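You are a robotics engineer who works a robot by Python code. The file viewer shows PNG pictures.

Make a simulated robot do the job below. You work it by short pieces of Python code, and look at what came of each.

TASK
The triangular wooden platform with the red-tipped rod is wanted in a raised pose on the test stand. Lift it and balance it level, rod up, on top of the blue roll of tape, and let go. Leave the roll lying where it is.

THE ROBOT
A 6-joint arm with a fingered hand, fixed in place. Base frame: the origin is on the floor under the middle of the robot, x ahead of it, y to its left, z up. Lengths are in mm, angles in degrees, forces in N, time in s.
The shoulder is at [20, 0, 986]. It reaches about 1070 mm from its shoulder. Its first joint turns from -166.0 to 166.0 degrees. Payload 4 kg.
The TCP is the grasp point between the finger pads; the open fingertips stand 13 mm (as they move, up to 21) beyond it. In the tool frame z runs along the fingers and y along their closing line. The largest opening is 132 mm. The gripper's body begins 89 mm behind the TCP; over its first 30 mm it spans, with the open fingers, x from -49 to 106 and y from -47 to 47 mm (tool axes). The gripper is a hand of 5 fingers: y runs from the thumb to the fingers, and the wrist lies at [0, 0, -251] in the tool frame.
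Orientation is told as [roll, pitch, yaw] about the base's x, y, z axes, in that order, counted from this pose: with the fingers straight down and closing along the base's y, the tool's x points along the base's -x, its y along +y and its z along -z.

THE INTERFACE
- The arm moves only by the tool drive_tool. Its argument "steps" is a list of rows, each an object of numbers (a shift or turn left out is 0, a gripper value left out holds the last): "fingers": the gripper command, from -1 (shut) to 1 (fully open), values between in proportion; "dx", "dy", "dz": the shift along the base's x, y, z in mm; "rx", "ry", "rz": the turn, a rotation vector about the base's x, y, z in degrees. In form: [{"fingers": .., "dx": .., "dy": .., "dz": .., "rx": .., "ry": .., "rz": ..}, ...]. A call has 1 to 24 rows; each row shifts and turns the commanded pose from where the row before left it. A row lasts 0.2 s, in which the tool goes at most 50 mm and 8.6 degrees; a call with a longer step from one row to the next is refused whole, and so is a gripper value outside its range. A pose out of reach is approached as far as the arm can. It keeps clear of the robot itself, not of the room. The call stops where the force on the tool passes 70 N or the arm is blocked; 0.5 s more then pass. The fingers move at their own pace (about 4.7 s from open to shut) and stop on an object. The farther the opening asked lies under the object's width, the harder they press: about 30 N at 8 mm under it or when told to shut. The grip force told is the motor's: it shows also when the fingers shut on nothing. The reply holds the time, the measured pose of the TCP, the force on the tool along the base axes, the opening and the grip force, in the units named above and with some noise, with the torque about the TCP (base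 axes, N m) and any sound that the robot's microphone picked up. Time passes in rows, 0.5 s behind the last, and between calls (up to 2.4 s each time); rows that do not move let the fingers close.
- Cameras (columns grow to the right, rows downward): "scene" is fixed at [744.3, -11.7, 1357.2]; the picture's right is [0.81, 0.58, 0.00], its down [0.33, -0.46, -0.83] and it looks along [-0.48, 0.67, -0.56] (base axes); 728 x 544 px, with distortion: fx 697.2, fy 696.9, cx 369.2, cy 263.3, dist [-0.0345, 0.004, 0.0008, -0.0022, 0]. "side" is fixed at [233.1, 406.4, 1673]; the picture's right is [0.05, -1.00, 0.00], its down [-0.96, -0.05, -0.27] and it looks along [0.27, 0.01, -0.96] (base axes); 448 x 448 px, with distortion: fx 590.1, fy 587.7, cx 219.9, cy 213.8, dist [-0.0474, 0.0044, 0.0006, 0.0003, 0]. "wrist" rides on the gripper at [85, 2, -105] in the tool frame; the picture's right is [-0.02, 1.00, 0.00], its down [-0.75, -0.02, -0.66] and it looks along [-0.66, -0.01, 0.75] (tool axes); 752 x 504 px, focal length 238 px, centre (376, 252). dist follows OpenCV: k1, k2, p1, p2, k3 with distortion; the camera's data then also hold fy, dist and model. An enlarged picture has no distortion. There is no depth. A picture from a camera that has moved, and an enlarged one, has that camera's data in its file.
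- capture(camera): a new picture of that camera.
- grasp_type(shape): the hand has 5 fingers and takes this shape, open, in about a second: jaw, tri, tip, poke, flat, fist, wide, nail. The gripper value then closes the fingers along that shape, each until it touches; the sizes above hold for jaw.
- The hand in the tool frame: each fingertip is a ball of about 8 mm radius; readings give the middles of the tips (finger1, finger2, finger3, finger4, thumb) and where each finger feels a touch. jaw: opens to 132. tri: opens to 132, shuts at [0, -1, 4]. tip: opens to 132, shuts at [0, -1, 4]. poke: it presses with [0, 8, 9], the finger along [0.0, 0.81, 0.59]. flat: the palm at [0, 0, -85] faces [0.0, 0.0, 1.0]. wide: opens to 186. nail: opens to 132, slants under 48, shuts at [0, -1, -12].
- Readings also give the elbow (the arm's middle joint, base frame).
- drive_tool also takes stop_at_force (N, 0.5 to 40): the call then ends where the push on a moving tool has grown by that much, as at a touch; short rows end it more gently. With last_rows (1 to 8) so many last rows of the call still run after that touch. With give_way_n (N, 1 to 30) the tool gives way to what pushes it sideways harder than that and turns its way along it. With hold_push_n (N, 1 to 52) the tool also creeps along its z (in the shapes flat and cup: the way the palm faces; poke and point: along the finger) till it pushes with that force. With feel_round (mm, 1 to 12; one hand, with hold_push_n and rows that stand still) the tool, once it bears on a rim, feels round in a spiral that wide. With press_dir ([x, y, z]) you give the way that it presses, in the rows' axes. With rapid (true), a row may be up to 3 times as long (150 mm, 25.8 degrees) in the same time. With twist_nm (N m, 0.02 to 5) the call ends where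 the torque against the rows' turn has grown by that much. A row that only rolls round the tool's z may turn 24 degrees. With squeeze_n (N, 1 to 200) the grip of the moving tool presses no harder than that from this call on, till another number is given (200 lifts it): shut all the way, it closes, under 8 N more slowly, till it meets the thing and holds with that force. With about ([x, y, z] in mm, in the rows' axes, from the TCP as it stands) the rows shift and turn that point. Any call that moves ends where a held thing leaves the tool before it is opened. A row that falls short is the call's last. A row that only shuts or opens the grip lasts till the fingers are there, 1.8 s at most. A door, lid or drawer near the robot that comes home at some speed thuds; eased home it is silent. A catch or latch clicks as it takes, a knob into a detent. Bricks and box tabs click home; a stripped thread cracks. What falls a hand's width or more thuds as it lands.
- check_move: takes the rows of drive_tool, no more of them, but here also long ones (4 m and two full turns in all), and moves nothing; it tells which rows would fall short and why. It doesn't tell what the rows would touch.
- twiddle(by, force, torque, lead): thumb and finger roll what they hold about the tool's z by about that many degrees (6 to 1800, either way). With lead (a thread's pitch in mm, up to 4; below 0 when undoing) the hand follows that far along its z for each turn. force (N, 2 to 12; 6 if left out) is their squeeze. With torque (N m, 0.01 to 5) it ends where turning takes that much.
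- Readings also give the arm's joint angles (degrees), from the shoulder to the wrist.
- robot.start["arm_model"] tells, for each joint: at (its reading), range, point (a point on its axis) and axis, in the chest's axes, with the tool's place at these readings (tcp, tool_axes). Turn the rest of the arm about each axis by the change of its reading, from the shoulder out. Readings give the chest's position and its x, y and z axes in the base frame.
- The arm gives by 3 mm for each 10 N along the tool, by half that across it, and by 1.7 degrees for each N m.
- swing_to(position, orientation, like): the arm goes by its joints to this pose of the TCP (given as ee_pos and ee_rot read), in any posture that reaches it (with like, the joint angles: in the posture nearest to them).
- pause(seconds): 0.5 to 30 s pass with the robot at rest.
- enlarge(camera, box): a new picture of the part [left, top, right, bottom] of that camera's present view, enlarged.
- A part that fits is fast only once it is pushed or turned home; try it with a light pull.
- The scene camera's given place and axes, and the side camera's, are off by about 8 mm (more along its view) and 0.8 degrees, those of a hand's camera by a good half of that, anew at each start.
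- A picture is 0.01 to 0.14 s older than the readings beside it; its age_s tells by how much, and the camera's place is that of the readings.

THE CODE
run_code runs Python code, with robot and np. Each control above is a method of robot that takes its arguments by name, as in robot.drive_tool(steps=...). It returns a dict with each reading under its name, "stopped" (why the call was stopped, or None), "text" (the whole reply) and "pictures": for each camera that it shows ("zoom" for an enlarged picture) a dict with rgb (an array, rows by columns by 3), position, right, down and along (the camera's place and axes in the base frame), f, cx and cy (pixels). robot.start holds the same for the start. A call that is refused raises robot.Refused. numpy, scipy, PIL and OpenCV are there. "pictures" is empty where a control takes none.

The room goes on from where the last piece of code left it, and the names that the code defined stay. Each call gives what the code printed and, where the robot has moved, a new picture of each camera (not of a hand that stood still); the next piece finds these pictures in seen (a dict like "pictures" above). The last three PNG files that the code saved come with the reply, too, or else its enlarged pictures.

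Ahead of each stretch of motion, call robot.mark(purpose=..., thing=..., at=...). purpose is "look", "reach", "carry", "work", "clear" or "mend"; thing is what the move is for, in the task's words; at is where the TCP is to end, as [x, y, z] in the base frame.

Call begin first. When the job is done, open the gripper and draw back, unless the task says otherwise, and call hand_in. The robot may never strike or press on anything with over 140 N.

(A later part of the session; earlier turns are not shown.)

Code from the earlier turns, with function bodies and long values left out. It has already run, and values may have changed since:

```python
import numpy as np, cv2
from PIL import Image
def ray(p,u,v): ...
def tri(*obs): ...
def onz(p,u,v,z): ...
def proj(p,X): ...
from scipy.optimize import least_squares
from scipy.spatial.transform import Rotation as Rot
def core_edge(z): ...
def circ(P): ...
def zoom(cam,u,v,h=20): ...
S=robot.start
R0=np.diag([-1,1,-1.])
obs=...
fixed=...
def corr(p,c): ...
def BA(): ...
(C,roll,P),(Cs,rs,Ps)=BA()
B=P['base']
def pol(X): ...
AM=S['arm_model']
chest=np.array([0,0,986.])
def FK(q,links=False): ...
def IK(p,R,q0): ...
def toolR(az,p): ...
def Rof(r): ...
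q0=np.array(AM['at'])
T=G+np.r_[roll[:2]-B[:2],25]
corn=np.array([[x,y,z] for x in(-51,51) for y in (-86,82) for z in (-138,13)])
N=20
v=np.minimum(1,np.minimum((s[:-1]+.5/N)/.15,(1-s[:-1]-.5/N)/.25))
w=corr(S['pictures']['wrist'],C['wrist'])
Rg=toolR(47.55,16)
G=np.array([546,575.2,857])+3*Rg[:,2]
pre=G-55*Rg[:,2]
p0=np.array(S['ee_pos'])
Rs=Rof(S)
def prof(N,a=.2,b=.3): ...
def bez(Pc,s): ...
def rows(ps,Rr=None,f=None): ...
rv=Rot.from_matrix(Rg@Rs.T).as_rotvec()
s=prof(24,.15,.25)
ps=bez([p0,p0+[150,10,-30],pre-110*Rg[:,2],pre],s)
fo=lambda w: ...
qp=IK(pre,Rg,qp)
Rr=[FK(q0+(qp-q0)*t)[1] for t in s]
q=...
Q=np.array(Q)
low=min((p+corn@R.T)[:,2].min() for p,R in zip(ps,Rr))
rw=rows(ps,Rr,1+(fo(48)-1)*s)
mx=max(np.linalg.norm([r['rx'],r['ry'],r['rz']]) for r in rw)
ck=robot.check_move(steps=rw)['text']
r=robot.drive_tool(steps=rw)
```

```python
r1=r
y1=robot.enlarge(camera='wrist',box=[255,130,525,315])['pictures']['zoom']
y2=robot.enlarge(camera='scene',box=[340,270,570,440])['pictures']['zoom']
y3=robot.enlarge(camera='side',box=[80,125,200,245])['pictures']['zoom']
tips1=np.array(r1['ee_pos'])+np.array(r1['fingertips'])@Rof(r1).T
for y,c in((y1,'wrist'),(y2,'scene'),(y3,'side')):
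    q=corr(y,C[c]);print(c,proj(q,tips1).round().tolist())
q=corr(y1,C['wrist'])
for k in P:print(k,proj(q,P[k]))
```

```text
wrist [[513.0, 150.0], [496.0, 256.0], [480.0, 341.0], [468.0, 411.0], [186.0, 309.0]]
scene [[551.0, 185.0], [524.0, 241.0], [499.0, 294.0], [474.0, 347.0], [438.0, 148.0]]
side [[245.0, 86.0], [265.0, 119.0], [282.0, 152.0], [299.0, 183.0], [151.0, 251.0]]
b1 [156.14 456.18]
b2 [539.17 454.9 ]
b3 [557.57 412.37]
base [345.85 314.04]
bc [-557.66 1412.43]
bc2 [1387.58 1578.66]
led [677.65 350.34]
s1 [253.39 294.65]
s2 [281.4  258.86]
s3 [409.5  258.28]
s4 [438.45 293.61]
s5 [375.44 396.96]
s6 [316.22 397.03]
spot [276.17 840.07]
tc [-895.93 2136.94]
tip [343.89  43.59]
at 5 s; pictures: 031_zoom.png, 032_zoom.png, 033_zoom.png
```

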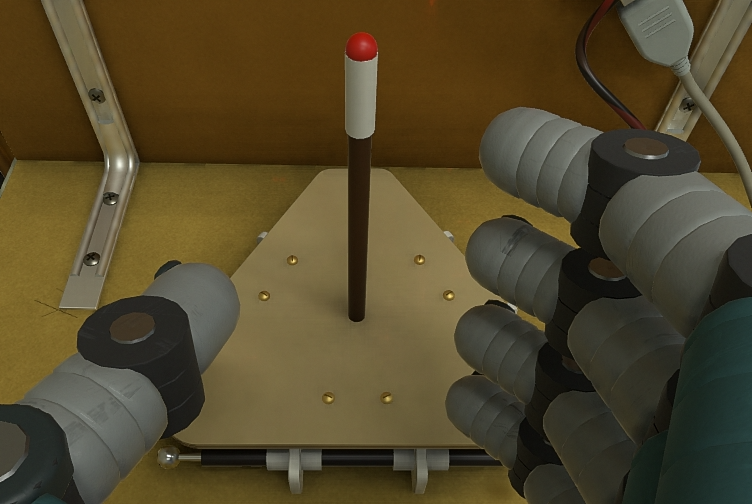

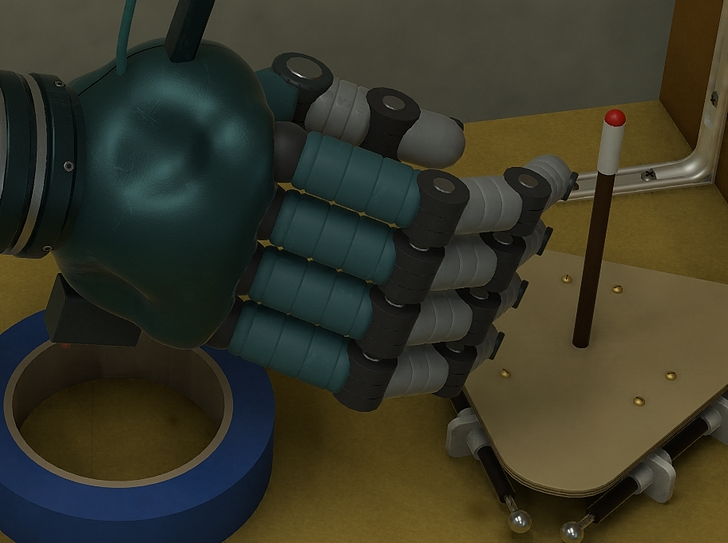

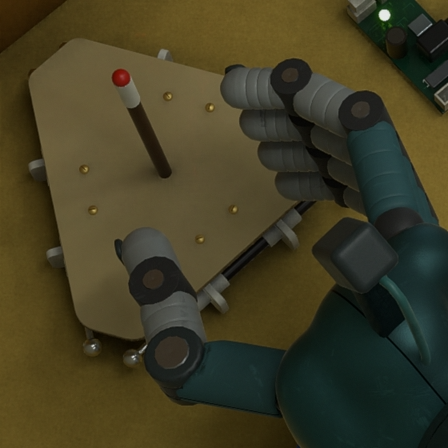

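```python
for k,uv in dict(tip=(362,48),base=(357,315),s1=(264.5,296),s2=(292.5,260),s3=(420,259.5),s4=(449,295.5),s5=(387,398),s6=(328,398),b1=(168,457)).items():
    obs.append((k,'wrist',y1,*uv,1.5 if k not in('tip','base') else 2.5))
for i,uv in enumerate([(520,147),(501,253),(486,337),(475,405),(202,299)]):fixed.append(('wrist',y1,tips1[i],*uv,5 if i<4 else 10))
fixed+=[('scene',y2,tips1[0],548,178,4),('scene',y2,tips1[4],439,142,5),('side',y3,tips1[0],241,88,3),('side',y3,tips1[1],259,123,3),('side',y3,tips1[2],277,154,3),('side',y3,tips1[3],294,183,3),('side',y3,tips1[4],145,250,4)]
(C,roll,P),(Cs,rs,Ps)=BA()
print(C);print('roll',roll,rs)
for k in ('tip','base','spot'): print(k,P[k],Ps[k],'tool',(P[k]-r1['ee_pos'])@Rof(r1))
B=np.r_[np.mean([P['s%d'%i] for i in range(1,7)],0)[:2],P['base'][2]];print(B)
# box under the hand: triangulate in tool frame from two scene views
za=dict(S['pictures']['scene'])
def intool(p,r):
    R=Rof(r);q=dict(p);q['position']=(np.array(p['position'])-r['ee_pos'])@R
    for k in('right','down','along'):q[k]=np.array(p[k])@R
    return q
import glob
print(Image.open(glob.glob('**/025_zoom.png',recursive=True)[0]).info)
for p in (0,4,8,12):
  for mm in (0,2,5,10,20):
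    q=np.array(r1['joint angles']);out=[]
    for t in np.linspace(0,1,11):
        X=np.r_[B[:2]+(roll[:2]-B[:2])*t,868+45*min(1,t*4)-20*(t==1)]
        az=np.degrees(np.arctan2(X[1],X[0]-20))
        R=toolR(az+mm*t,p);q=IK(X-4*R[:,2],R,q);out.append(q)
    out=np.array(out);print(p,mm,'j5',out[:,4].round(),'end',q.round())
```

```text
cost 12.65366638845624 282
{'scene': array([ 0.18,  0.71, -3.18,  0.44,  0.22,  0.96]), 'side': array([ 2.04, -1.92,  0.84,  0.31, -0.07,  0.28]), 'wrist': array([-2.32,  0.22, -3.41,  0.04, -0.11, -0.23])}
roll [424.02 452.83 797.23  41.09] [0.43 0.36 0.67 0.12]
tip [547.52 573.36 900.9 ] [0.62 0.6  0.78] tool [42.11  3.53 40.88]
base [547.45 573.41 796.95] [0.64 0.63 0.97] tool [-57.91   3.2   69.17]
spot [432.08 477.16 772.05] [0.6  0.55 0.84] tool [-122.37  -16.68  -67.37]
[547.36 573.44 796.95]
{}
0 0 j5 [-0. -0. -0. -1.  0.  0.  0.  0.  0.  0.  0.] end [ -48.   49.    0.  140.    0. -100.   90.]
0 2 j5 [  -0.   -6.  -16.  -48. -100. -145. -163. -168. -170. -171. -172.] end [ -45.   76.    0.  147. -172.  -47.  -84.]
0 5 j5 [  -0.  -13.  -33.  -61.  -96. -125. -143. -151. -156. -158. -160.] end [ -40.   75.   -0.  146. -160.  -47.  -75.]
0 10 j5 [  -0.  -24.  -47.  -70.  -93. -111. -123. -130. -135. -138. -141.] end [ -33.   73.   -0.  144. -141.  -46.  -60.]
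0 20 j5 [  -0.  -39.  -61.  -76.  -90.  -98. -104. -108. -110. -111. -113.] end [ -23.   67.   -0.  138. -113.  -40.  -33.]
4 0 j5 [-0. -0. -0. -0. -0. -0.  0.  0.  0.  0.  0.] end [-48.  46.  -0. 141.   0. -93.  90.]
4 2 j5 [  -0.   -2.   -5.   -9.  -20.  -54. -121. -157. -165. -168. -171.] end [ -45.   73.   -0.  148. -171.  -53.  -83.]
4 5 j5 [  -0.   -5.  -11.  -21.  -40.  -70. -104. -131. -144. -151. -157.] end [ -39.   72.    0.  147. -157.  -53.  -72.]
4 10 j5 [  -0.  -10.  -21.  -36.  -56.  -77.  -95. -109. -119. -126. -134.] end [ -31.   69.    0.  145. -134.  -51.  -53.]
4 20 j5 [  -0.  -19.  -36.  -53.  -68.  -80.  -88.  -94.  -98. -100. -104.] end [ -22.   62.    0.  139. -104.  -42.  -25.]
8 0 j5 [-0. -0. -0. -0. -0. -0. -0. -0.  0.  0.  0.] end [-48.  43.   0. 141.   0. -87.  90.]
8 2 j5 [  -0.   -1.   -3.   -4.   -7.  -13.  -23.  -55. -143. -161. -168.] end [ -44.   70.    0.  148. -168.  -59.  -80.]
8 5 j5 [  -0.   -3.   -6.  -11.  -18.  -29.  -46.  -73. -108. -133. -149.] end [ -38.   69.    0.  147. -149.  -59.  -65.]
8 10 j5 [  -0.   -6.  -13.  -21.  -32.  -46.  -62.  -78.  -93. -106. -121.] end [ -30.   64.   -0.  144. -121.  -56.  -41.]
8 20 j5 [ -0. -12. -24. -36. -49. -61. -71. -79. -85. -89. -95.] end [-22.  58.   0. 139. -95. -44. -15.]
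12 0 j5 [-0. -0. -0. -0. -0. -0. -0. -0. -0. -0.  0.] end [-48.  41.   0. 141.   0. -80.  90.]
12 2 j5 [ -0.  -1.  -2.  -3.  -4.  -7. -10. -15. -24. -49.  44.] end [-56.  44.   0. 142.  44. -82. 135.]
12 5 j5 [  -0.   -2.   -4.   -7.  -11.  -16.  -23.  -33.  -48.  -72. -130.] end [ -34.   63.   -0.  146. -130.  -66.  -46.]
12 10 j5 [ -0.  -4.  -9. -14. -21. -29. -39. -51. -64. -77. -99.] end [-28.  56.  -0. 143. -99. -60. -18.]
12 20 j5 [ -0.  -8. -17. -26. -36. -47. -56. -64. -71. -76. -84.] end [-23.  52.   0. 138. -84. -45.  -3.]
at 5 s; pictures: none, as the robot has not moved
```

```python
q=intool(corr(y2,C['scene']),r1)
lowb=[]
for yy in (5,15,25):
    for uv in ((52,340),(137,345)):
        o,d=ray(q,*uv);X=o+d*(yy-o[1])/d[1];lowb.append(X);print(yy,X)
R1=Rof(r1);print(Rot.from_matrix(R1@Rg.T).as_rotvec(degrees=True))
G=np.r_[B[:2],862]-Rg@[0,-.9,4.7]
print(G,'box low',[(G+Rg@X)[2].round() for X in lowb])
assert min((G+Rg@X)[2] for X in lowb)>803
p1=np.array(r1['ee_pos']);s=prof(6,.3,.5)
ps=p1+np.outer(s,G-p1)
robot.mark(purpose='reach',thing='red-tipped rod of the triangular wooden platform',at=[float(v) for v in G])
r2=robot.drive_tool(steps=rows(ps,None,fo(48)+(fo(24)-fo(48))*s));print(r2['text'])
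y4=robot.enlarge(camera='wrist',box=[255,170,525,390])['pictures']['zoom']
y5=robot.enlarge(camera='scene',box=[400,270,630,440])['pictures']['zoom']
y6=robot.enlarge(camera='side',box=[75,120,185,230])['pictures']['zoom']
print(proj(corr(y4,C['wrist']),[P['tip'],P['base']]),(np.r_[B[:2],862]-r2['ee_pos'])@Rof(r2))
```

```text
5 [ -68.01    5.   -133.33]
5 [ -68.28    5.   -102.4 ]
15 [ -59.4    15.   -137.69]
15 [ -59.66   15.   -107.33]
25 [ -50.79   25.   -142.05]
25 [ -51.05   25.   -112.26]
[ 0.06 -0.24 -0.13]
[544.97 569.5  863.3 ] box low [np.float64(835.0), np.float64(826.0), np.float64(844.0), np.float64(836.0), np.float64(854.0), np.float64(845.0)]
t: 6.9
ee_pos: [546.5, 569.5, 864.7]
ee_rot: [0.6, 74.2, -132.1]
force: [-0.1, 0.5, 0.2]
wrist_torque: [0.0, 0.03, 0.0]
gripper_width: 24.4
grip_force: 0.1
shape: jaw
fingertips: [[34.8, 20.0, 4.5], [11.5, 19.8, 5.1], [-12.2, 19.1, 5.3], [-34.7, 20.4, 5.2], [0.1, -19.0, 2.3]]
joint angles: [-47.3, 49.1, 0.0, 110.3, 0.0, -53.5, 89.8]
elbow: [271.6, 271.8, 1250.5]
joints allow a turn about the tool's z of: [80.0, -260.0]
chest position: [-0.7, 0.3, 986.3]
chest axes: [[1.0, 0.0, 0.0], [0.0, 1.0, 0.0], [0.0, 0.0, 1.0]]
[[348.07  51.05]
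 [351.04 268.21]] [-1.65 -2.05  4.08]
at 7 s; pictures: scene, wrist, side, 035_zoom.png, 036_zoom.png, 037_zoom.png
```

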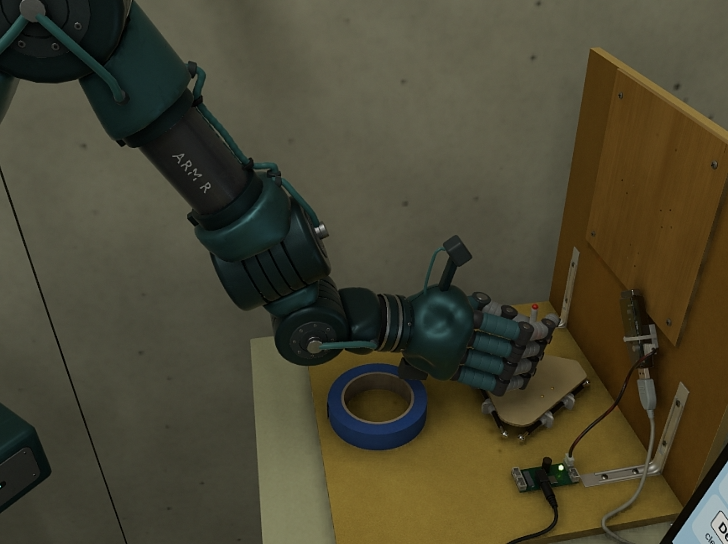

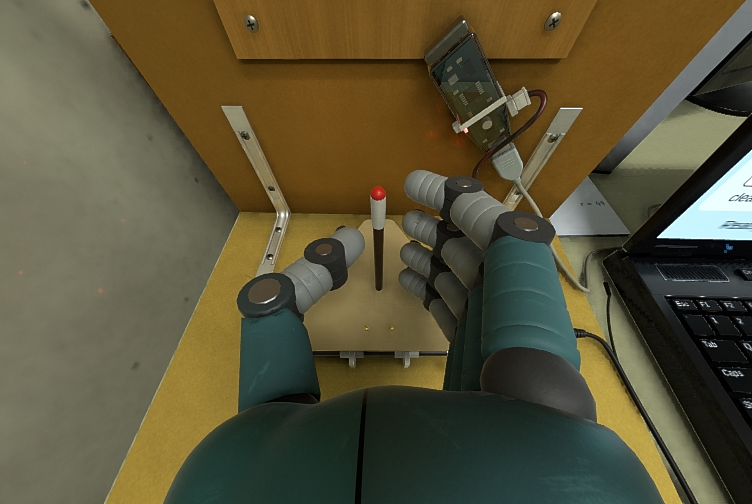

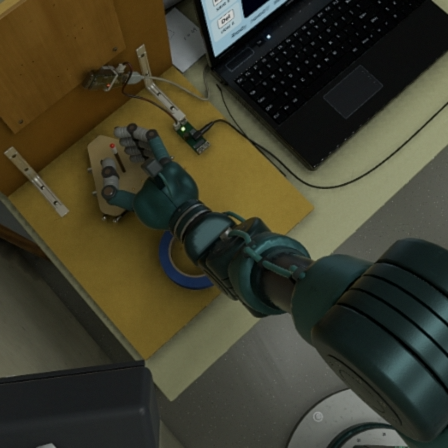

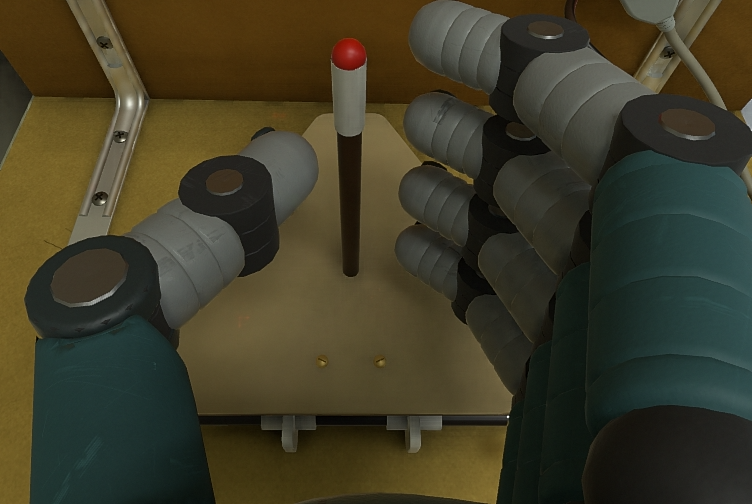

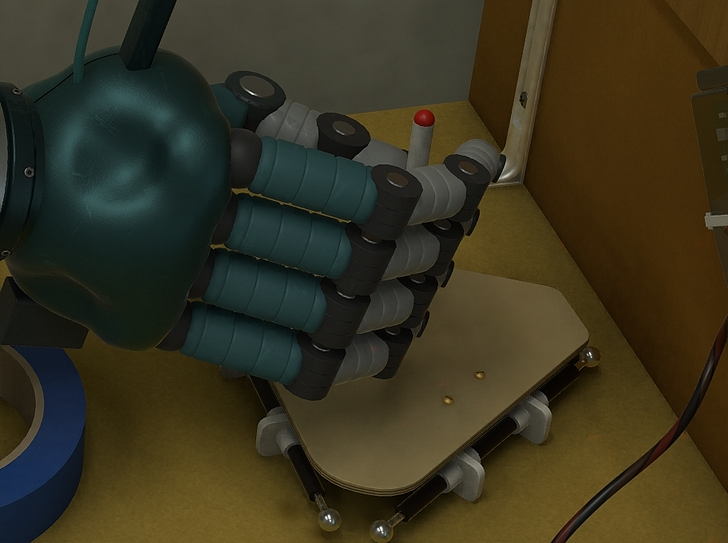

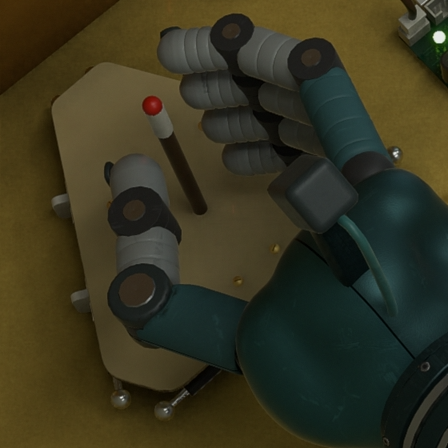

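```python
d=Rg@[0,-1.4,-0.6];d[2]=0
robot.mark(purpose='reach',thing='red-tipped rod of the triangular wooden platform',at=[float(v) for v in np.array(r2['ee_pos'])+d])
r3=robot.drive_tool(steps=[dict(dx=float(d[0]),dy=float(d[1]),fingers=-1),dict(fingers=-1),dict(fingers=-1),dict(fingers=-1)],squeeze_n=14);print(r3['text'])
y4=robot.enlarge(camera='wrist',box=[255,170,525,390])['pictures']['zoom']
y5=robot.enlarge(camera='scene',box=[450,290,610,450])['pictures']['zoom']
y6=robot.enlarge(camera='side',box=[75,120,185,230])['pictures']['zoom']
```

```text
t: 8.2
ee_pos: [545.0, 570.2, 865.5]
ee_rot: [0.6, 74.2, -132.1]
force: [-0.5, -0.2, 0.3]
mean force: [-0.03, -0.27, 0.23]
wrist_torque: [-0.01, -0.02, -0.01]
gripper_width: 0.0
grip_force: 11.1
shape: jaw
fingertips: [[35.2, 6.4, 4.5], [12.5, 7.6, 5.8], [-12.0, 8.4, 5.8], [-35.6, 6.0, 4.8], [0.2, -12.6, 3.4]]
touch: [-, [11.2, 1.1, 3.9], [-10.6, 2.5, 7.3], -, [1.5, -3.4, 6.6]]
joint angles: [-47.5, 49.0, 0.0, 110.4, 0.4, -53.6, 90.2]
elbow: [269.6, 273.9, 1251.3]
joints allow a turn about the tool's z of: [80.0, -260.0]
chest position: [-0.7, 0.3, 986.3]
chest axes: [[1.0, 0.0, 0.0], [0.0, 1.0, 0.0], [0.0, 0.0, 1.0]]
at 8 s; pictures: scene, wrist, side, 040_zoom.png, 041_zoom.png, 042_zoom.png
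```

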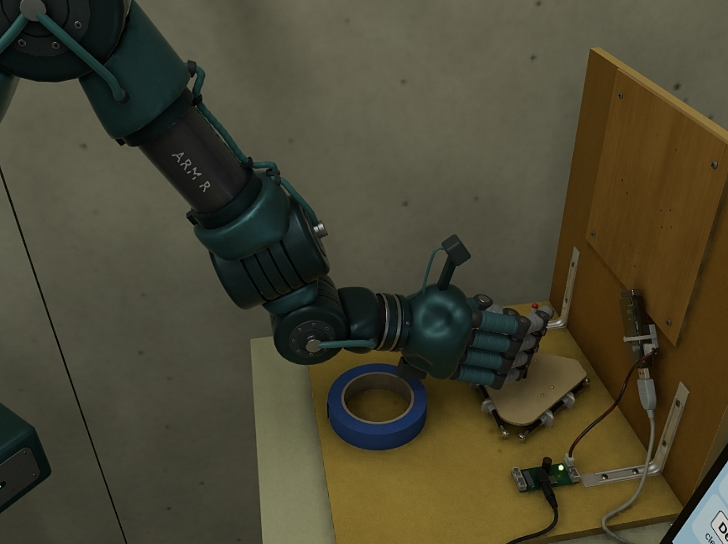

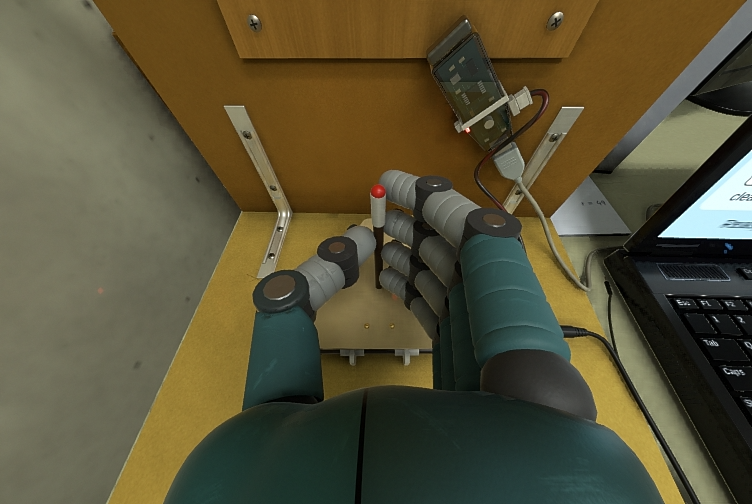

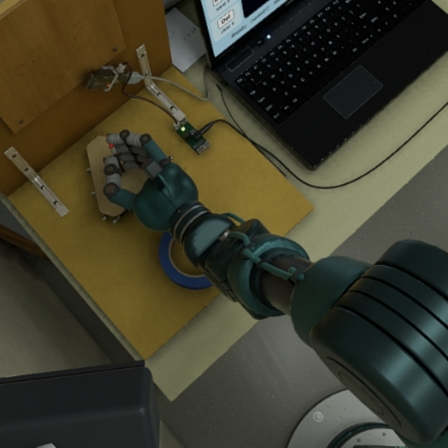

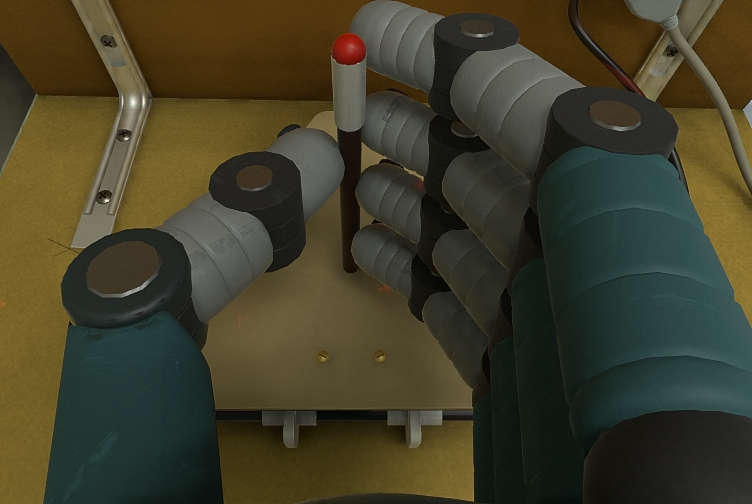

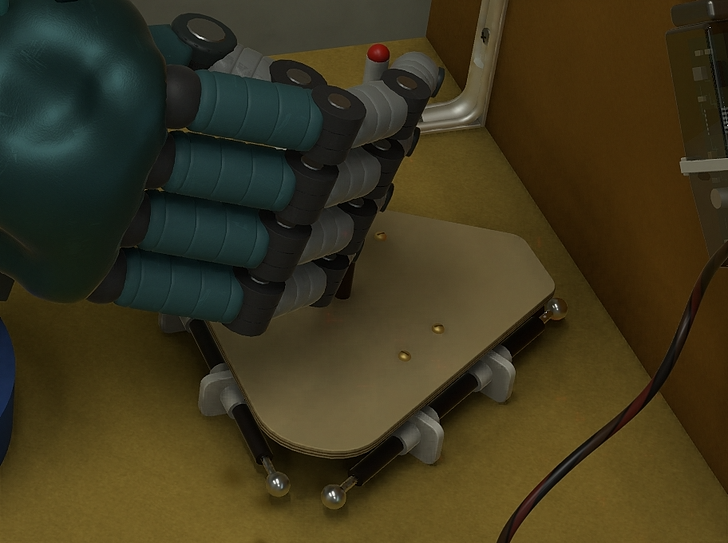

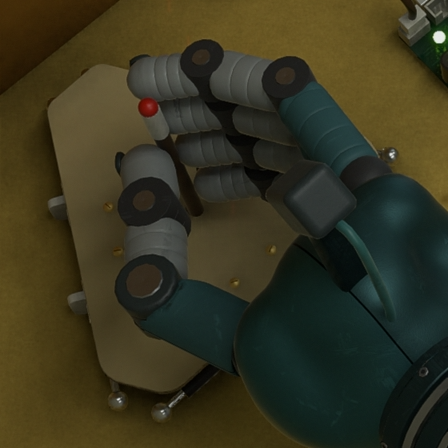

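```python
p3=np.array([545.3,570.1,865.2])
T=p3+[-122.7,-122.0,25]
H=T+[0,0,13]
s=prof(20,.3,.3)
ps=bez([p3,p3+[0,0,60],p3+[-20,-20,62],H+[10,10,25],H],s)
az=np.degrees(np.arctan2(ps[:,1],ps[:,0]-20));az=az-az[0]+0.12*s
Rr=[Rot.from_euler('z',a,degrees=True).as_matrix()@Rg for a in az]
print(np.c_[np.linalg.norm((ps-p3)[:,:2],axis=1),ps[:,2]-p3[2]].round().tolist())
rw=rows(ps,Rr)
ck=robot.check_move(steps=rw)['text'];print(ck);assert 'every row is in reach' in ck
robot.mark(purpose='carry',thing='triangular wooden platform onto the blue roll of tape',at=[float(v) for v in T])
r4=robot.drive_tool(steps=rw);print(r4['text'])
w1=robot.enlarge(camera='wrist',box=[255,170,525,400])['pictures']['zoom']
w2=robot.enlarge(camera='scene',box=[295,260,465,460])['pictures']['zoom']
w3=robot.enlarge(camera='side',box=[130,175,260,305])['pictures']['zoom']
```

```text
[[0.0, 0.0], [0.0, 1.0], [0.0, 5.0], [0.0, 11.0], [2.0, 20.0], [6.0, 31.0], [14.0, 41.0], [27.0, 49.0], [41.0, 53.0], [56.0, 56.0], [71.0, 57.0], [87.0, 57.0], [102.0, 57.0], [117.0, 56.0], [132.0, 54.0], [145.0, 51.0], [156.0, 48.0], [164.0, 45.0], [170.0, 42.0], [172.0, 39.0], [173.0, 38.0]]
every row is in reach
fingertips at the last pose, as now bent (base frame): [[436.0, 455.0, 934.0], [434.0, 450.0, 912.0], [430.0, 445.0, 889.0], [423.0, 441.0, 867.0], [414.0, 459.0, 901.0]]
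t: 12.8
ee_pos: [420.9, 447.2, 901.4]
ee_rot: [0.7, 74.1, -131.1]
force: [-0.5, 0.0, -1.5]
wrist_torque: [-0.02, 0.01, 0.01]
gripper_width: 0.8
grip_force: 13.6
shape: jaw
fingertips: [[34.1, 1.1, 3.8], [11.6, 8.0, 4.2], [-11.5, 7.3, 5.3], [-35.2, 2.1, 3.4], [-0.2, -9.0, 0.3]]
touch: [-, [10.8, 3.5, -0.3], [-9.5, 2.4, 7.0], -, [0.6, -0.3, 2.3]]
joint angles: [-47.3, 36.7, 0.0, 140.8, -3.2, -71.5, 86.5]
elbow: [225.9, 225.3, 1325.4]
joints allow a turn about the tool's z of: [90.0, -270.0]
chest position: [-0.7, 0.4, 986.3]
chest axes: [[1.0, 0.0, 0.0], [0.0, 1.0, -0.0001], [0.0, 0.0001, 1.0]]
at 13 s; pictures: scene, wrist, side, 046_zoom.png, 047_zoom.png, 048_zoom.png
```

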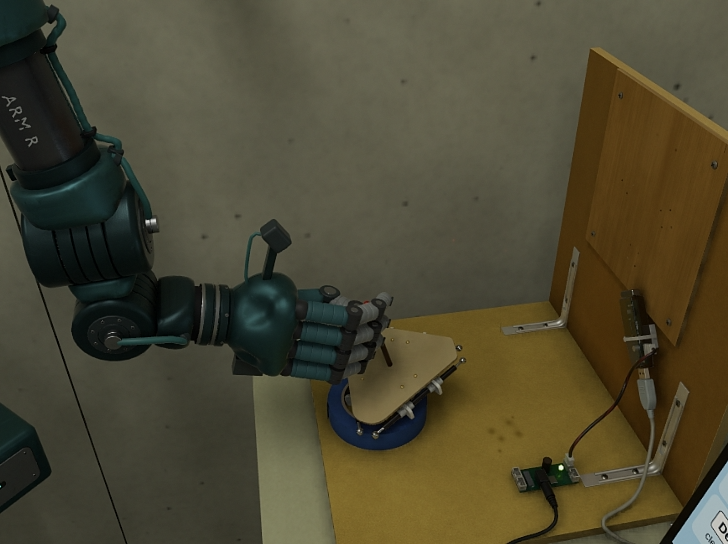

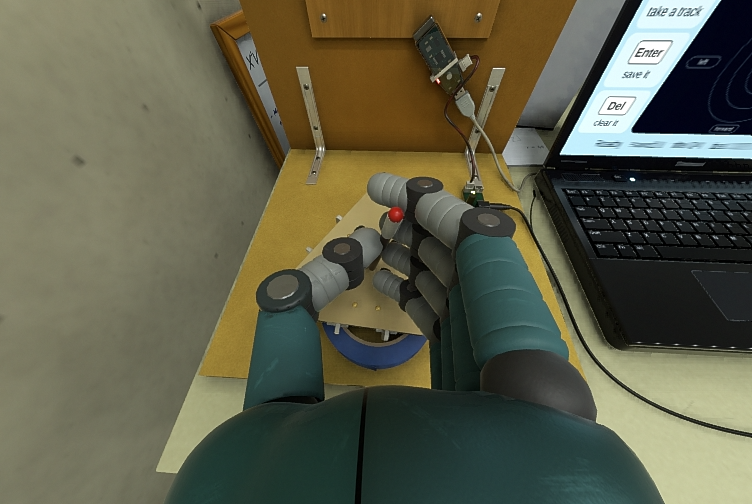

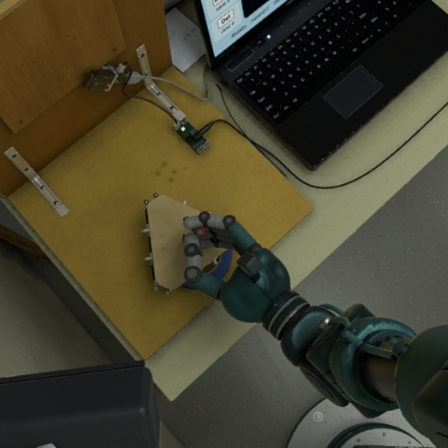

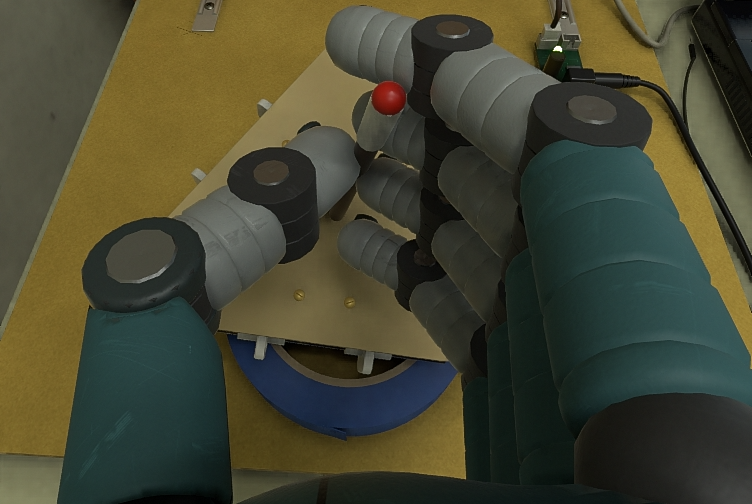

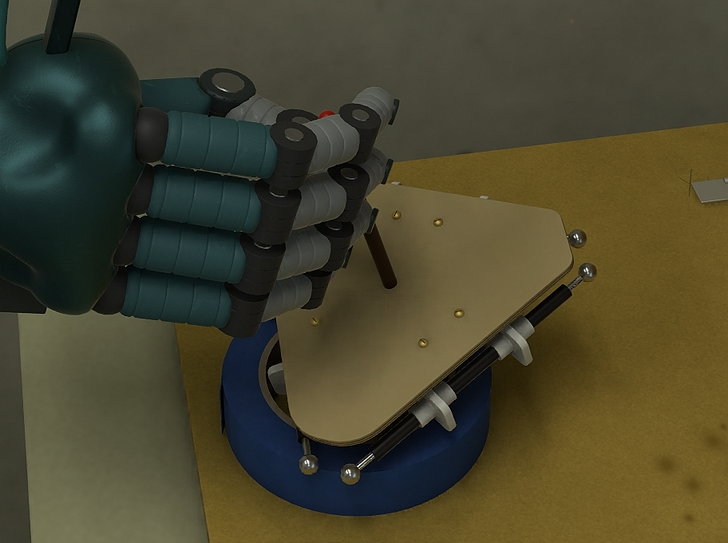

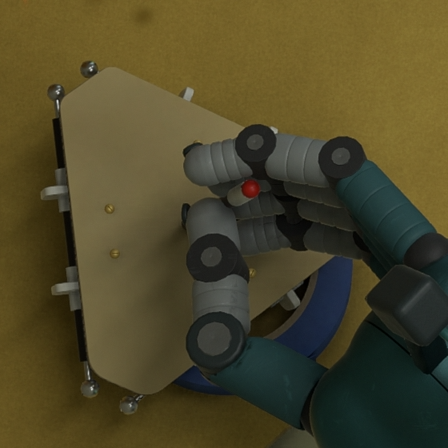

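```python
M={k:P[k]-B for k in ['tip','base','b1','b2','b3']+['s%d'%i for i in range(1,7)]}
Rz=lambda a:Rot.from_euler('z',a,degrees=True).as_matrix()
M['b4']=Rz(120)@M['b2'];M['b5']=Rz(120)@M['b3'];M['b6']=Rz(240)@M['b2']
feet=np.array([[r*np.cos(np.radians(a)),r*np.sin(np.radians(a)),-25] for a in(-152.6,-112.6,-32.6,7.4,87.4,127.4) for r in (59,)])
def fitpose(L,x0):
    def res(x):
        R=Rot.from_rotvec(np.radians(x[3:])).as_matrix()
        return np.concatenate([proj(corr(p,C[c]),x[:3]+R@M[k])-uv for c,p,d in L for k,uv in d.items()])
    s=least_squares(res,x0);R=Rot.from_rotvec(np.radians(s.x[3:])).as_matrix()
    print('rms',np.sqrt(np.mean(s.fun**2)).round(2),'pos',s.x[:3],'rv',s.x[3:],'axis',R[:,2],'tilt',np.degrees(np.arccos(R[2,2])).round(2))
    return s.x[:3],R
L=[('scene',w2,dict(s1=(397,215),s2=(438,222),s3=(459,313),s4=(423,343),s5=(315,321),b2=(309,464),b3=(350,473),b4=(587,272),b5=(577,238))),
('side',w3,dict(s1=(115,253),s2=(110,208),s5=(252,272),b4=(89,69),b5=(56,92),b6=(90,388),b1=(129,406),tip=(251,188))),
('wrist',w1,dict(s6=(299,295),s5=(349,302),tip=(388,98)))]
pp,Rp=fitpose(L,[430,470,840,0,0,0])
print(pp+feet@Rp.T)
print('rod in tool',Rp[:,2]@Rof(r4),(pp+Rp@[0,0,65]-r4['ee_pos'])@Rof(r4))
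v1=robot.enlarge(camera='wrist',box=[330,170,450,310]);print(v1['text']);v1=v1['pictures']['zoom']
v2=robot.enlarge(camera='scene',box=[295,260,465,460])['pictures']['zoom']
v3=robot.enlarge(camera='side',box=[130,175,260,305])['pictures']['zoom']
```

```text
rms 1.32 pos [430.28 467.77 837.19] rv [17.19 -4.5  -5.83] axis [-0.09 -0.29  0.95] tilt 17.76
[[378.23 455.08 802.03]
 [405.29 425.81 795.71]
 [479.07 439.28 806.97]
 [491.28 475.73 819.27]
 [440.44 530.74 831.15]
 [401.18 523.57 825.16]]
rod in tool [ 0.84  0.13 -0.53] [-1.27  1.41  4.  ]
3.60 times; it has an f, cx and cy of its own
at 13 s; pictures: 050_zoom.png, 051_zoom.png, 052_zoom.png
```

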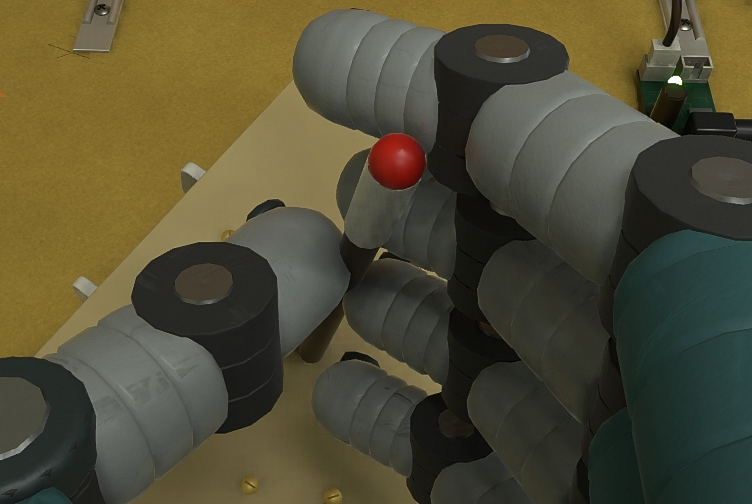

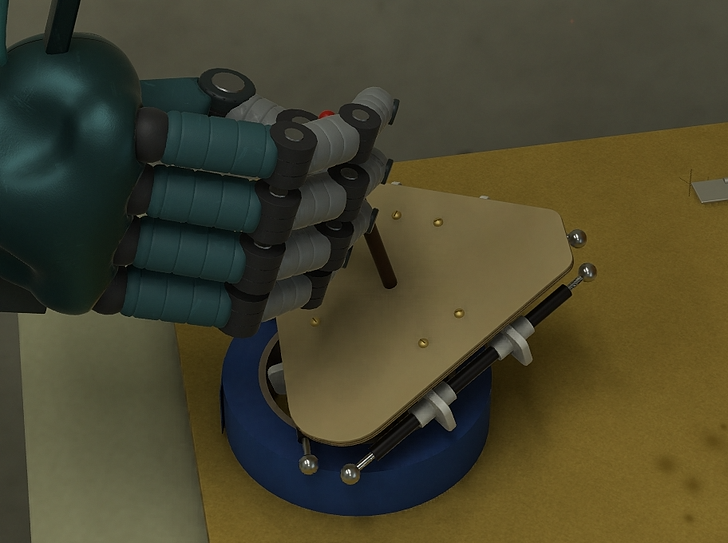

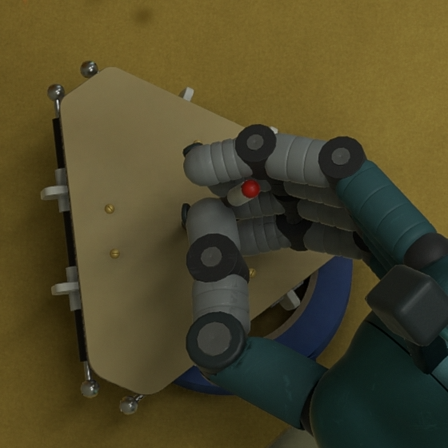

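```python
r5=robot.pause(seconds=0.5);print(r5['text'])
u2=robot.enlarge(camera='scene',box=[295,260,465,460])['pictures']['zoom']
u3=robot.enlarge(camera='side',box=[130,175,260,305])['pictures']['zoom']
def track(a,b,d):
    g=lambda z:cv2.cvtColor(np.asarray(z['rgb'],np.uint8),cv2.COLOR_RGB2GRAY)
    p=np.array(list(d.values()),np.float32)[:,None]
    n,st,e=cv2.calcOpticalFlowPyrLK(g(a),g(b),p,None,winSize=(21,21),maxLevel=2)
    return dict(zip(d,(n-p)[:,0].round(2).tolist()))
print(track(w2,u2,L[0][2]));print(track(w3,u3,L[1][2]))
def overlay(z,c,name):
    im=np.ascontiguousarray(z['rgb']).copy();a=np.radians(np.arange(0,360,6))
    for rr,zz in((56,roll[2]),(41.1,roll[2]),(56,772)):
        for u,v in proj(corr(z,C[c]),np.c_[roll[0]+rr*np.cos(a),roll[1]+rr*np.sin(a),0*a+zz]):cv2.circle(im,(int(round(u)),int(round(v))),1,(255,255,0),-1)
    Image.fromarray(im).save(name)
overlay(robot.enlarge(camera='scene',box=[315,355,440,455])['pictures']['zoom'],'scene','o1.png')
overlay(robot.enlarge(camera='wrist',box=[310,295,440,380])['pictures']['zoom'],'wrist','o2.png')
```

```text
t: 13.3
ee_pos: [421.1, 447.0, 901.4]
ee_rot: [0.8, 74.1, -131.0]
force: [1.0, 0.9, 0.0]
mean force: [-0.1, 0.04, -0.58]
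wrist_torque: [-0.02, 0.01, -0.04]
gripper_width: 0.8
grip_force: 14.4
shape: jaw
fingertips: [[34.1, 1.1, 3.8], [11.6, 8.0, 4.2], [-11.5, 7.3, 5.3], [-35.2, 2.1, 3.4], [-0.2, -9.0, 0.3]]
touch: [-, [9.8, 3.8, 0.1], [-10.0, 3.0, 6.9], -, [0.2, -0.8, 2.9]]
joint angles: [-47.3, 36.7, 0.0, 140.8, -3.1, -71.5, 86.6]
elbow: [225.9, 225.3, 1325.4]
chest position: [-0.7, 0.3, 986.3]
chest axes: [[1.0, 0.0, 0.0], [0.0, 1.0, 0.0], [0.0, 0.0, 1.0]]
{'s1': [-0.28999999165534973, -1.0099999904632568], 's2': [-0.3100000023841858, -0.949999988079071], 's3': [-0.3199999928474426, -1.2000000476837158], 's4': [-0.33000001311302185, -1.3300000429153442], 's5': [-0.17000000178813934, -1.1799999475479126], 'b2': [-0.30000001192092896, -1.5099999904632568], 'b3': [-0.3100000023841858, -1.5099999904632568], 'b4': [-0.5199999809265137, -0.9599999785423279], 'b5': [-0.46000000834465027, -0.8500000238418579]}
{'s1': [-1.850000023841858, 1.3200000524520874], 's2': [-1.7799999713897705, 1.3700000047683716], 's5': [-1.9299999475479126, 1.4600000381469727], 'b4': [-1.6299999952316284, 1.3700000047683716], 'b5': [-1.590000033378601, 1.4800000190734863], 'b6': [-1.649999976158142, 1.409999966621399], 'b1': [-1.6299999952316284, 1.3300000429153442], 'tip': [-2.2799999713897705, 1.5399999618530273]}
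at 13 s; pictures: scene, wrist, side, o1.png, o2.png
```

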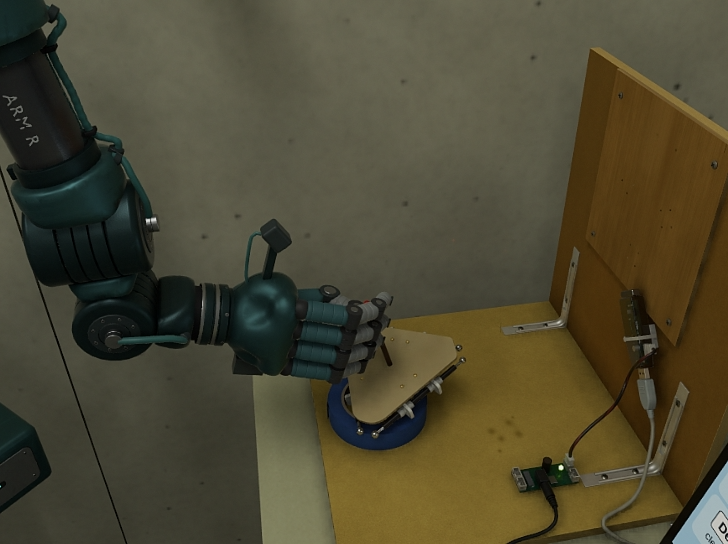

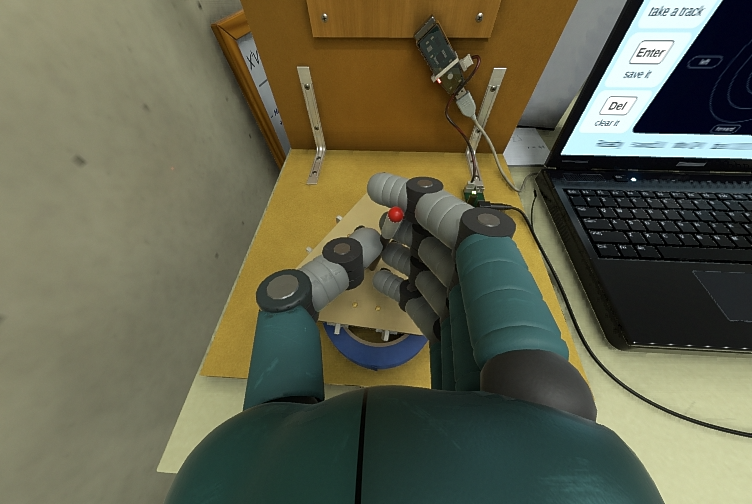

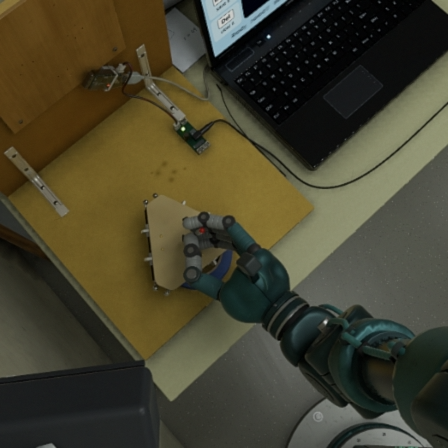

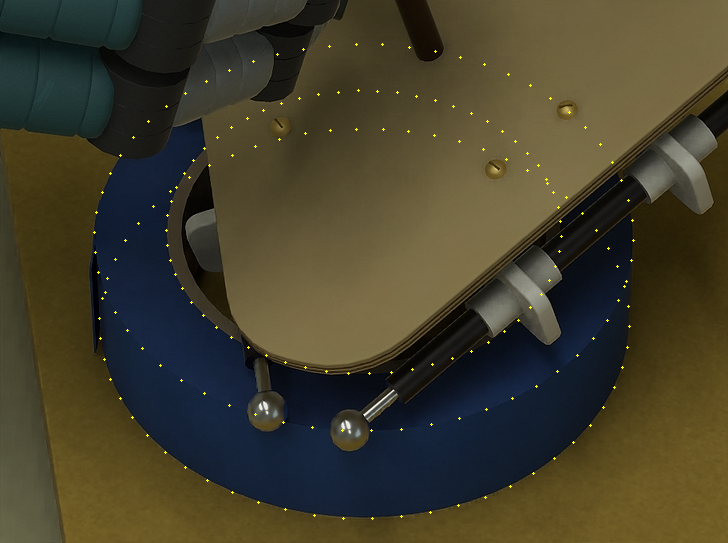

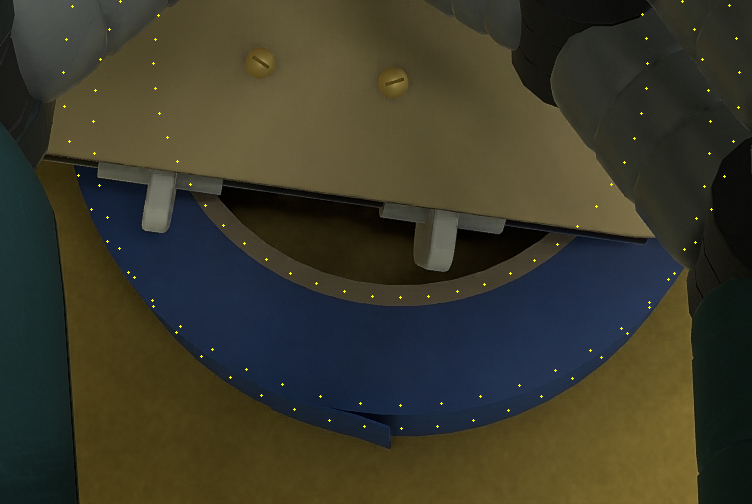

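```python
pp5=pp+[-.4,.55,0]
ax=Rp[:,2];k=np.cross(ax,[0,0,1]);Rl=Rot.from_rotvec(k/np.linalg.norm(k)*np.arccos(ax[2])).as_matrix()
p5=np.array(r5['ee_pos']);q5=np.array(r5['joint angles']);pk,Rk=FK(q5)
goal=np.r_[roll[:2],roll[2]+25+8]
s=prof(12,.3,.4)
def plan(yaw):
    rv=Rot.from_matrix(Rz(yaw)@Rl).as_rotvec()
    bs=bez([pp5,pp5+[0,0,6],goal+[0,0,5],goal],s)
    D=[Rot.from_rotvec(rv*t).as_matrix() for t in s]
    ps=np.array([b+d@(p5-pp5) for b,d in zip(bs,D)])
    q=q5;Q=[]
    for p,d in zip(ps,D):q=IK(p-p5+pk,d@Rk,q);Q.append(q)
    return ps,D,np.array(Q),[(b+feet@(d@Rp).T)[:,2].min().round(1) for b,d in zip(bs,D)]
cand={y:plan(y) for y in (-8,-6,-4,-3,-2,0,2,3,4,6,8)}
cost={y:np.abs(np.diff(c[2],axis=0)).sum() for y,c in cand.items()};print(cost)
yb=min(cost,key=cost.get);ps,D,Q,lows=cand[yb];print(yb,Q.round(),lows,ps[-1])
rw=rows(ps,D);ck=robot.check_move(steps=rw)['text'];print(ck)
assert 'every row is in reach' in ck and np.abs(Q[:,4]).max()<40 and Q[:,3].max()<145
robot.mark(purpose='mend',thing='triangular wooden platform, levelled over the blue roll of tape',at=[float(v) for v in ps[-1]])
r6=robot.drive_tool(steps=rw);print(r6['text'])
w1=robot.enlarge(camera='wrist',box=[255,150,525,380])['pictures']['zoom']
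w2=robot.enlarge(camera='scene',box=[295,290,465,460])['pictures']['zoom']
w3=robot.enlarge(camera='side',box=[130,175,260,305])['pictures']['zoom']
Re=D[-1]@Rp
for c,z in(('wrist',w1),('scene',w2),('side',w3)):print(c,{k:proj(corr(z,C[c]),goal+Re@m).round().tolist() for k,m in M.items()})
```

```text
{-8: np.float64(109.69092215009275), -6: np.float64(98.83584131429794), -4: np.float64(87.5958051731083), -3: np.float64(81.87596427080479), -2: np.float64(76.22710171283437), 0: np.float64(65.21165978439444), 2: np.float64(56.05867920225291), 3: np.float64(53.29599189841563), 4: np.float64(53.07239871039672), 6: np.float64(62.24906787303978), 8: np.float64(73.16052013611383)}
4 [[-47.  37.   0. 141.  -3. -72.  87.]
 [-47.  36.   0. 141.  -3. -71.  87.]
 [-47.  36.  -0. 140.  -3. -69.  86.]
 [-47.  35.  -0. 140.  -3. -66.  85.]
 [-47.  33.  -0. 140.  -3. -62.  84.]
 [-47.  32.  -0. 139.  -3. -59.  83.]
 [-47.  31.   0. 138.  -3. -55.  82.]
 [-47.  30.   0. 138.  -2. -51.  82.]
 [-47.  30.  -0. 137.  -2. -48.  81.]
 [-48.  29.  -0. 136.  -2. -45.  81.]
 [-48.  29.  -0. 136.  -1. -44.  80.]
 [-48.  29.   0. 135.  -1. -42.  80.]
 [-48.  29.   0. 135.  -1. -42.  80.]] [np.float64(795.7), np.float64(796.3), np.float64(798.2), np.float64(800.2), np.float64(801.9), np.float64(803.1), np.float64(804.0), np.float64(804.8), np.float64(805.2), np.float64(805.4), np.float64(805.4), np.float64(805.3), np.float64(805.2)] [421.61 451.06 898.39]
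every row is in reach
fingertips at the last pose, as now bent (base frame): [[433.0, 471.0, 927.0], [434.0, 457.0, 907.0], [429.0, 445.0, 887.0], [418.0, 436.0, 868.0], [416.0, 458.0, 897.0]]
t: 16.0
ee_pos: [423.8, 452.7, 899.5]
ee_rot: [13.0, 57.1, -115.7]
force: [0.6, -1.4, 0.3]
wrist_torque: [-0.03, 0.01, 0.05]
gripper_width: 0.0
grip_force: 14.2
shape: jaw
fingertips: [[34.1, 1.1, 3.8], [11.9, 4.4, 4.7], [-11.8, 4.6, 4.2], [-35.8, 0.7, 2.9], [-0.6, -8.1, 1.8]]
touch: [-, [7.5, 5.0, -1.2], [-6.7, 2.8, 10.0], -, [0.0, -0.2, 2.4]]
joint angles: [-47.8, 28.9, 0.0, 135.0, -1.3, -41.9, 80.2]
elbow: [190.6, 188.5, 1365.5]
joints allow a turn about the tool's z of: [90.0, -250.0]
chest position: [-0.7, 0.3, 986.3]
chest axes: [[1.0, 0.0, 0.0], [0.0, 1.0, 0.0], [0.0, 0.0, 1.0]]
wrist {'tip': [380.0, 149.0], 'base': [336.0, 261.0], 'b1': [153.0, 361.0], 'b2': [473.0, 406.0], 'b3': [496.0, 370.0], 's1': [255.0, 227.0], 's2': [286.0, 192.0], 's3': [402.0, 211.0], 's4': [420.0, 254.0], 's5': [348.0, 349.0], 's6': [297.0, 342.0], 'b4': [375.0, 108.0], 'b5': [337.0, 101.0], 'b6': [139.0, 318.0]}
scene {'tip': [353.0, 29.0], 'base': [355.0, 271.0], 'b1': [198.0, 201.0], 'b2': [250.0, 458.0], 'b3': [302.0, 472.0], 's1': [360.0, 204.0], 's2': [411.0, 215.0], 's3': [440.0, 308.0], 's4': [398.0, 334.0], 's5': [265.0, 301.0], 's6': [256.0, 263.0], 'b4': [580.0, 289.0], 'b5': [566.0, 255.0], 'b6': [235.0, 180.0]}
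side {'tip': [211.0, 183.0], 'base': [223.0, 244.0], 'b1': [186.0, 430.0], 'b2': [405.0, 232.0], 'b3': [396.0, 194.0], 's1': [151.0, 281.0], 's2': [142.0, 239.0], 's3': [226.0, 166.0], 's4': [268.0, 179.0], 's5': [291.0, 285.0], 's6': [257.0, 315.0], 'b4': [120.0, 110.0], 'b5': [90.0, 136.0], 'b6': [147.0, 419.0]}
at 16 s; pictures: scene, wrist, side, 061_zoom.png, 062_zoom.png, 063_zoom.png
```

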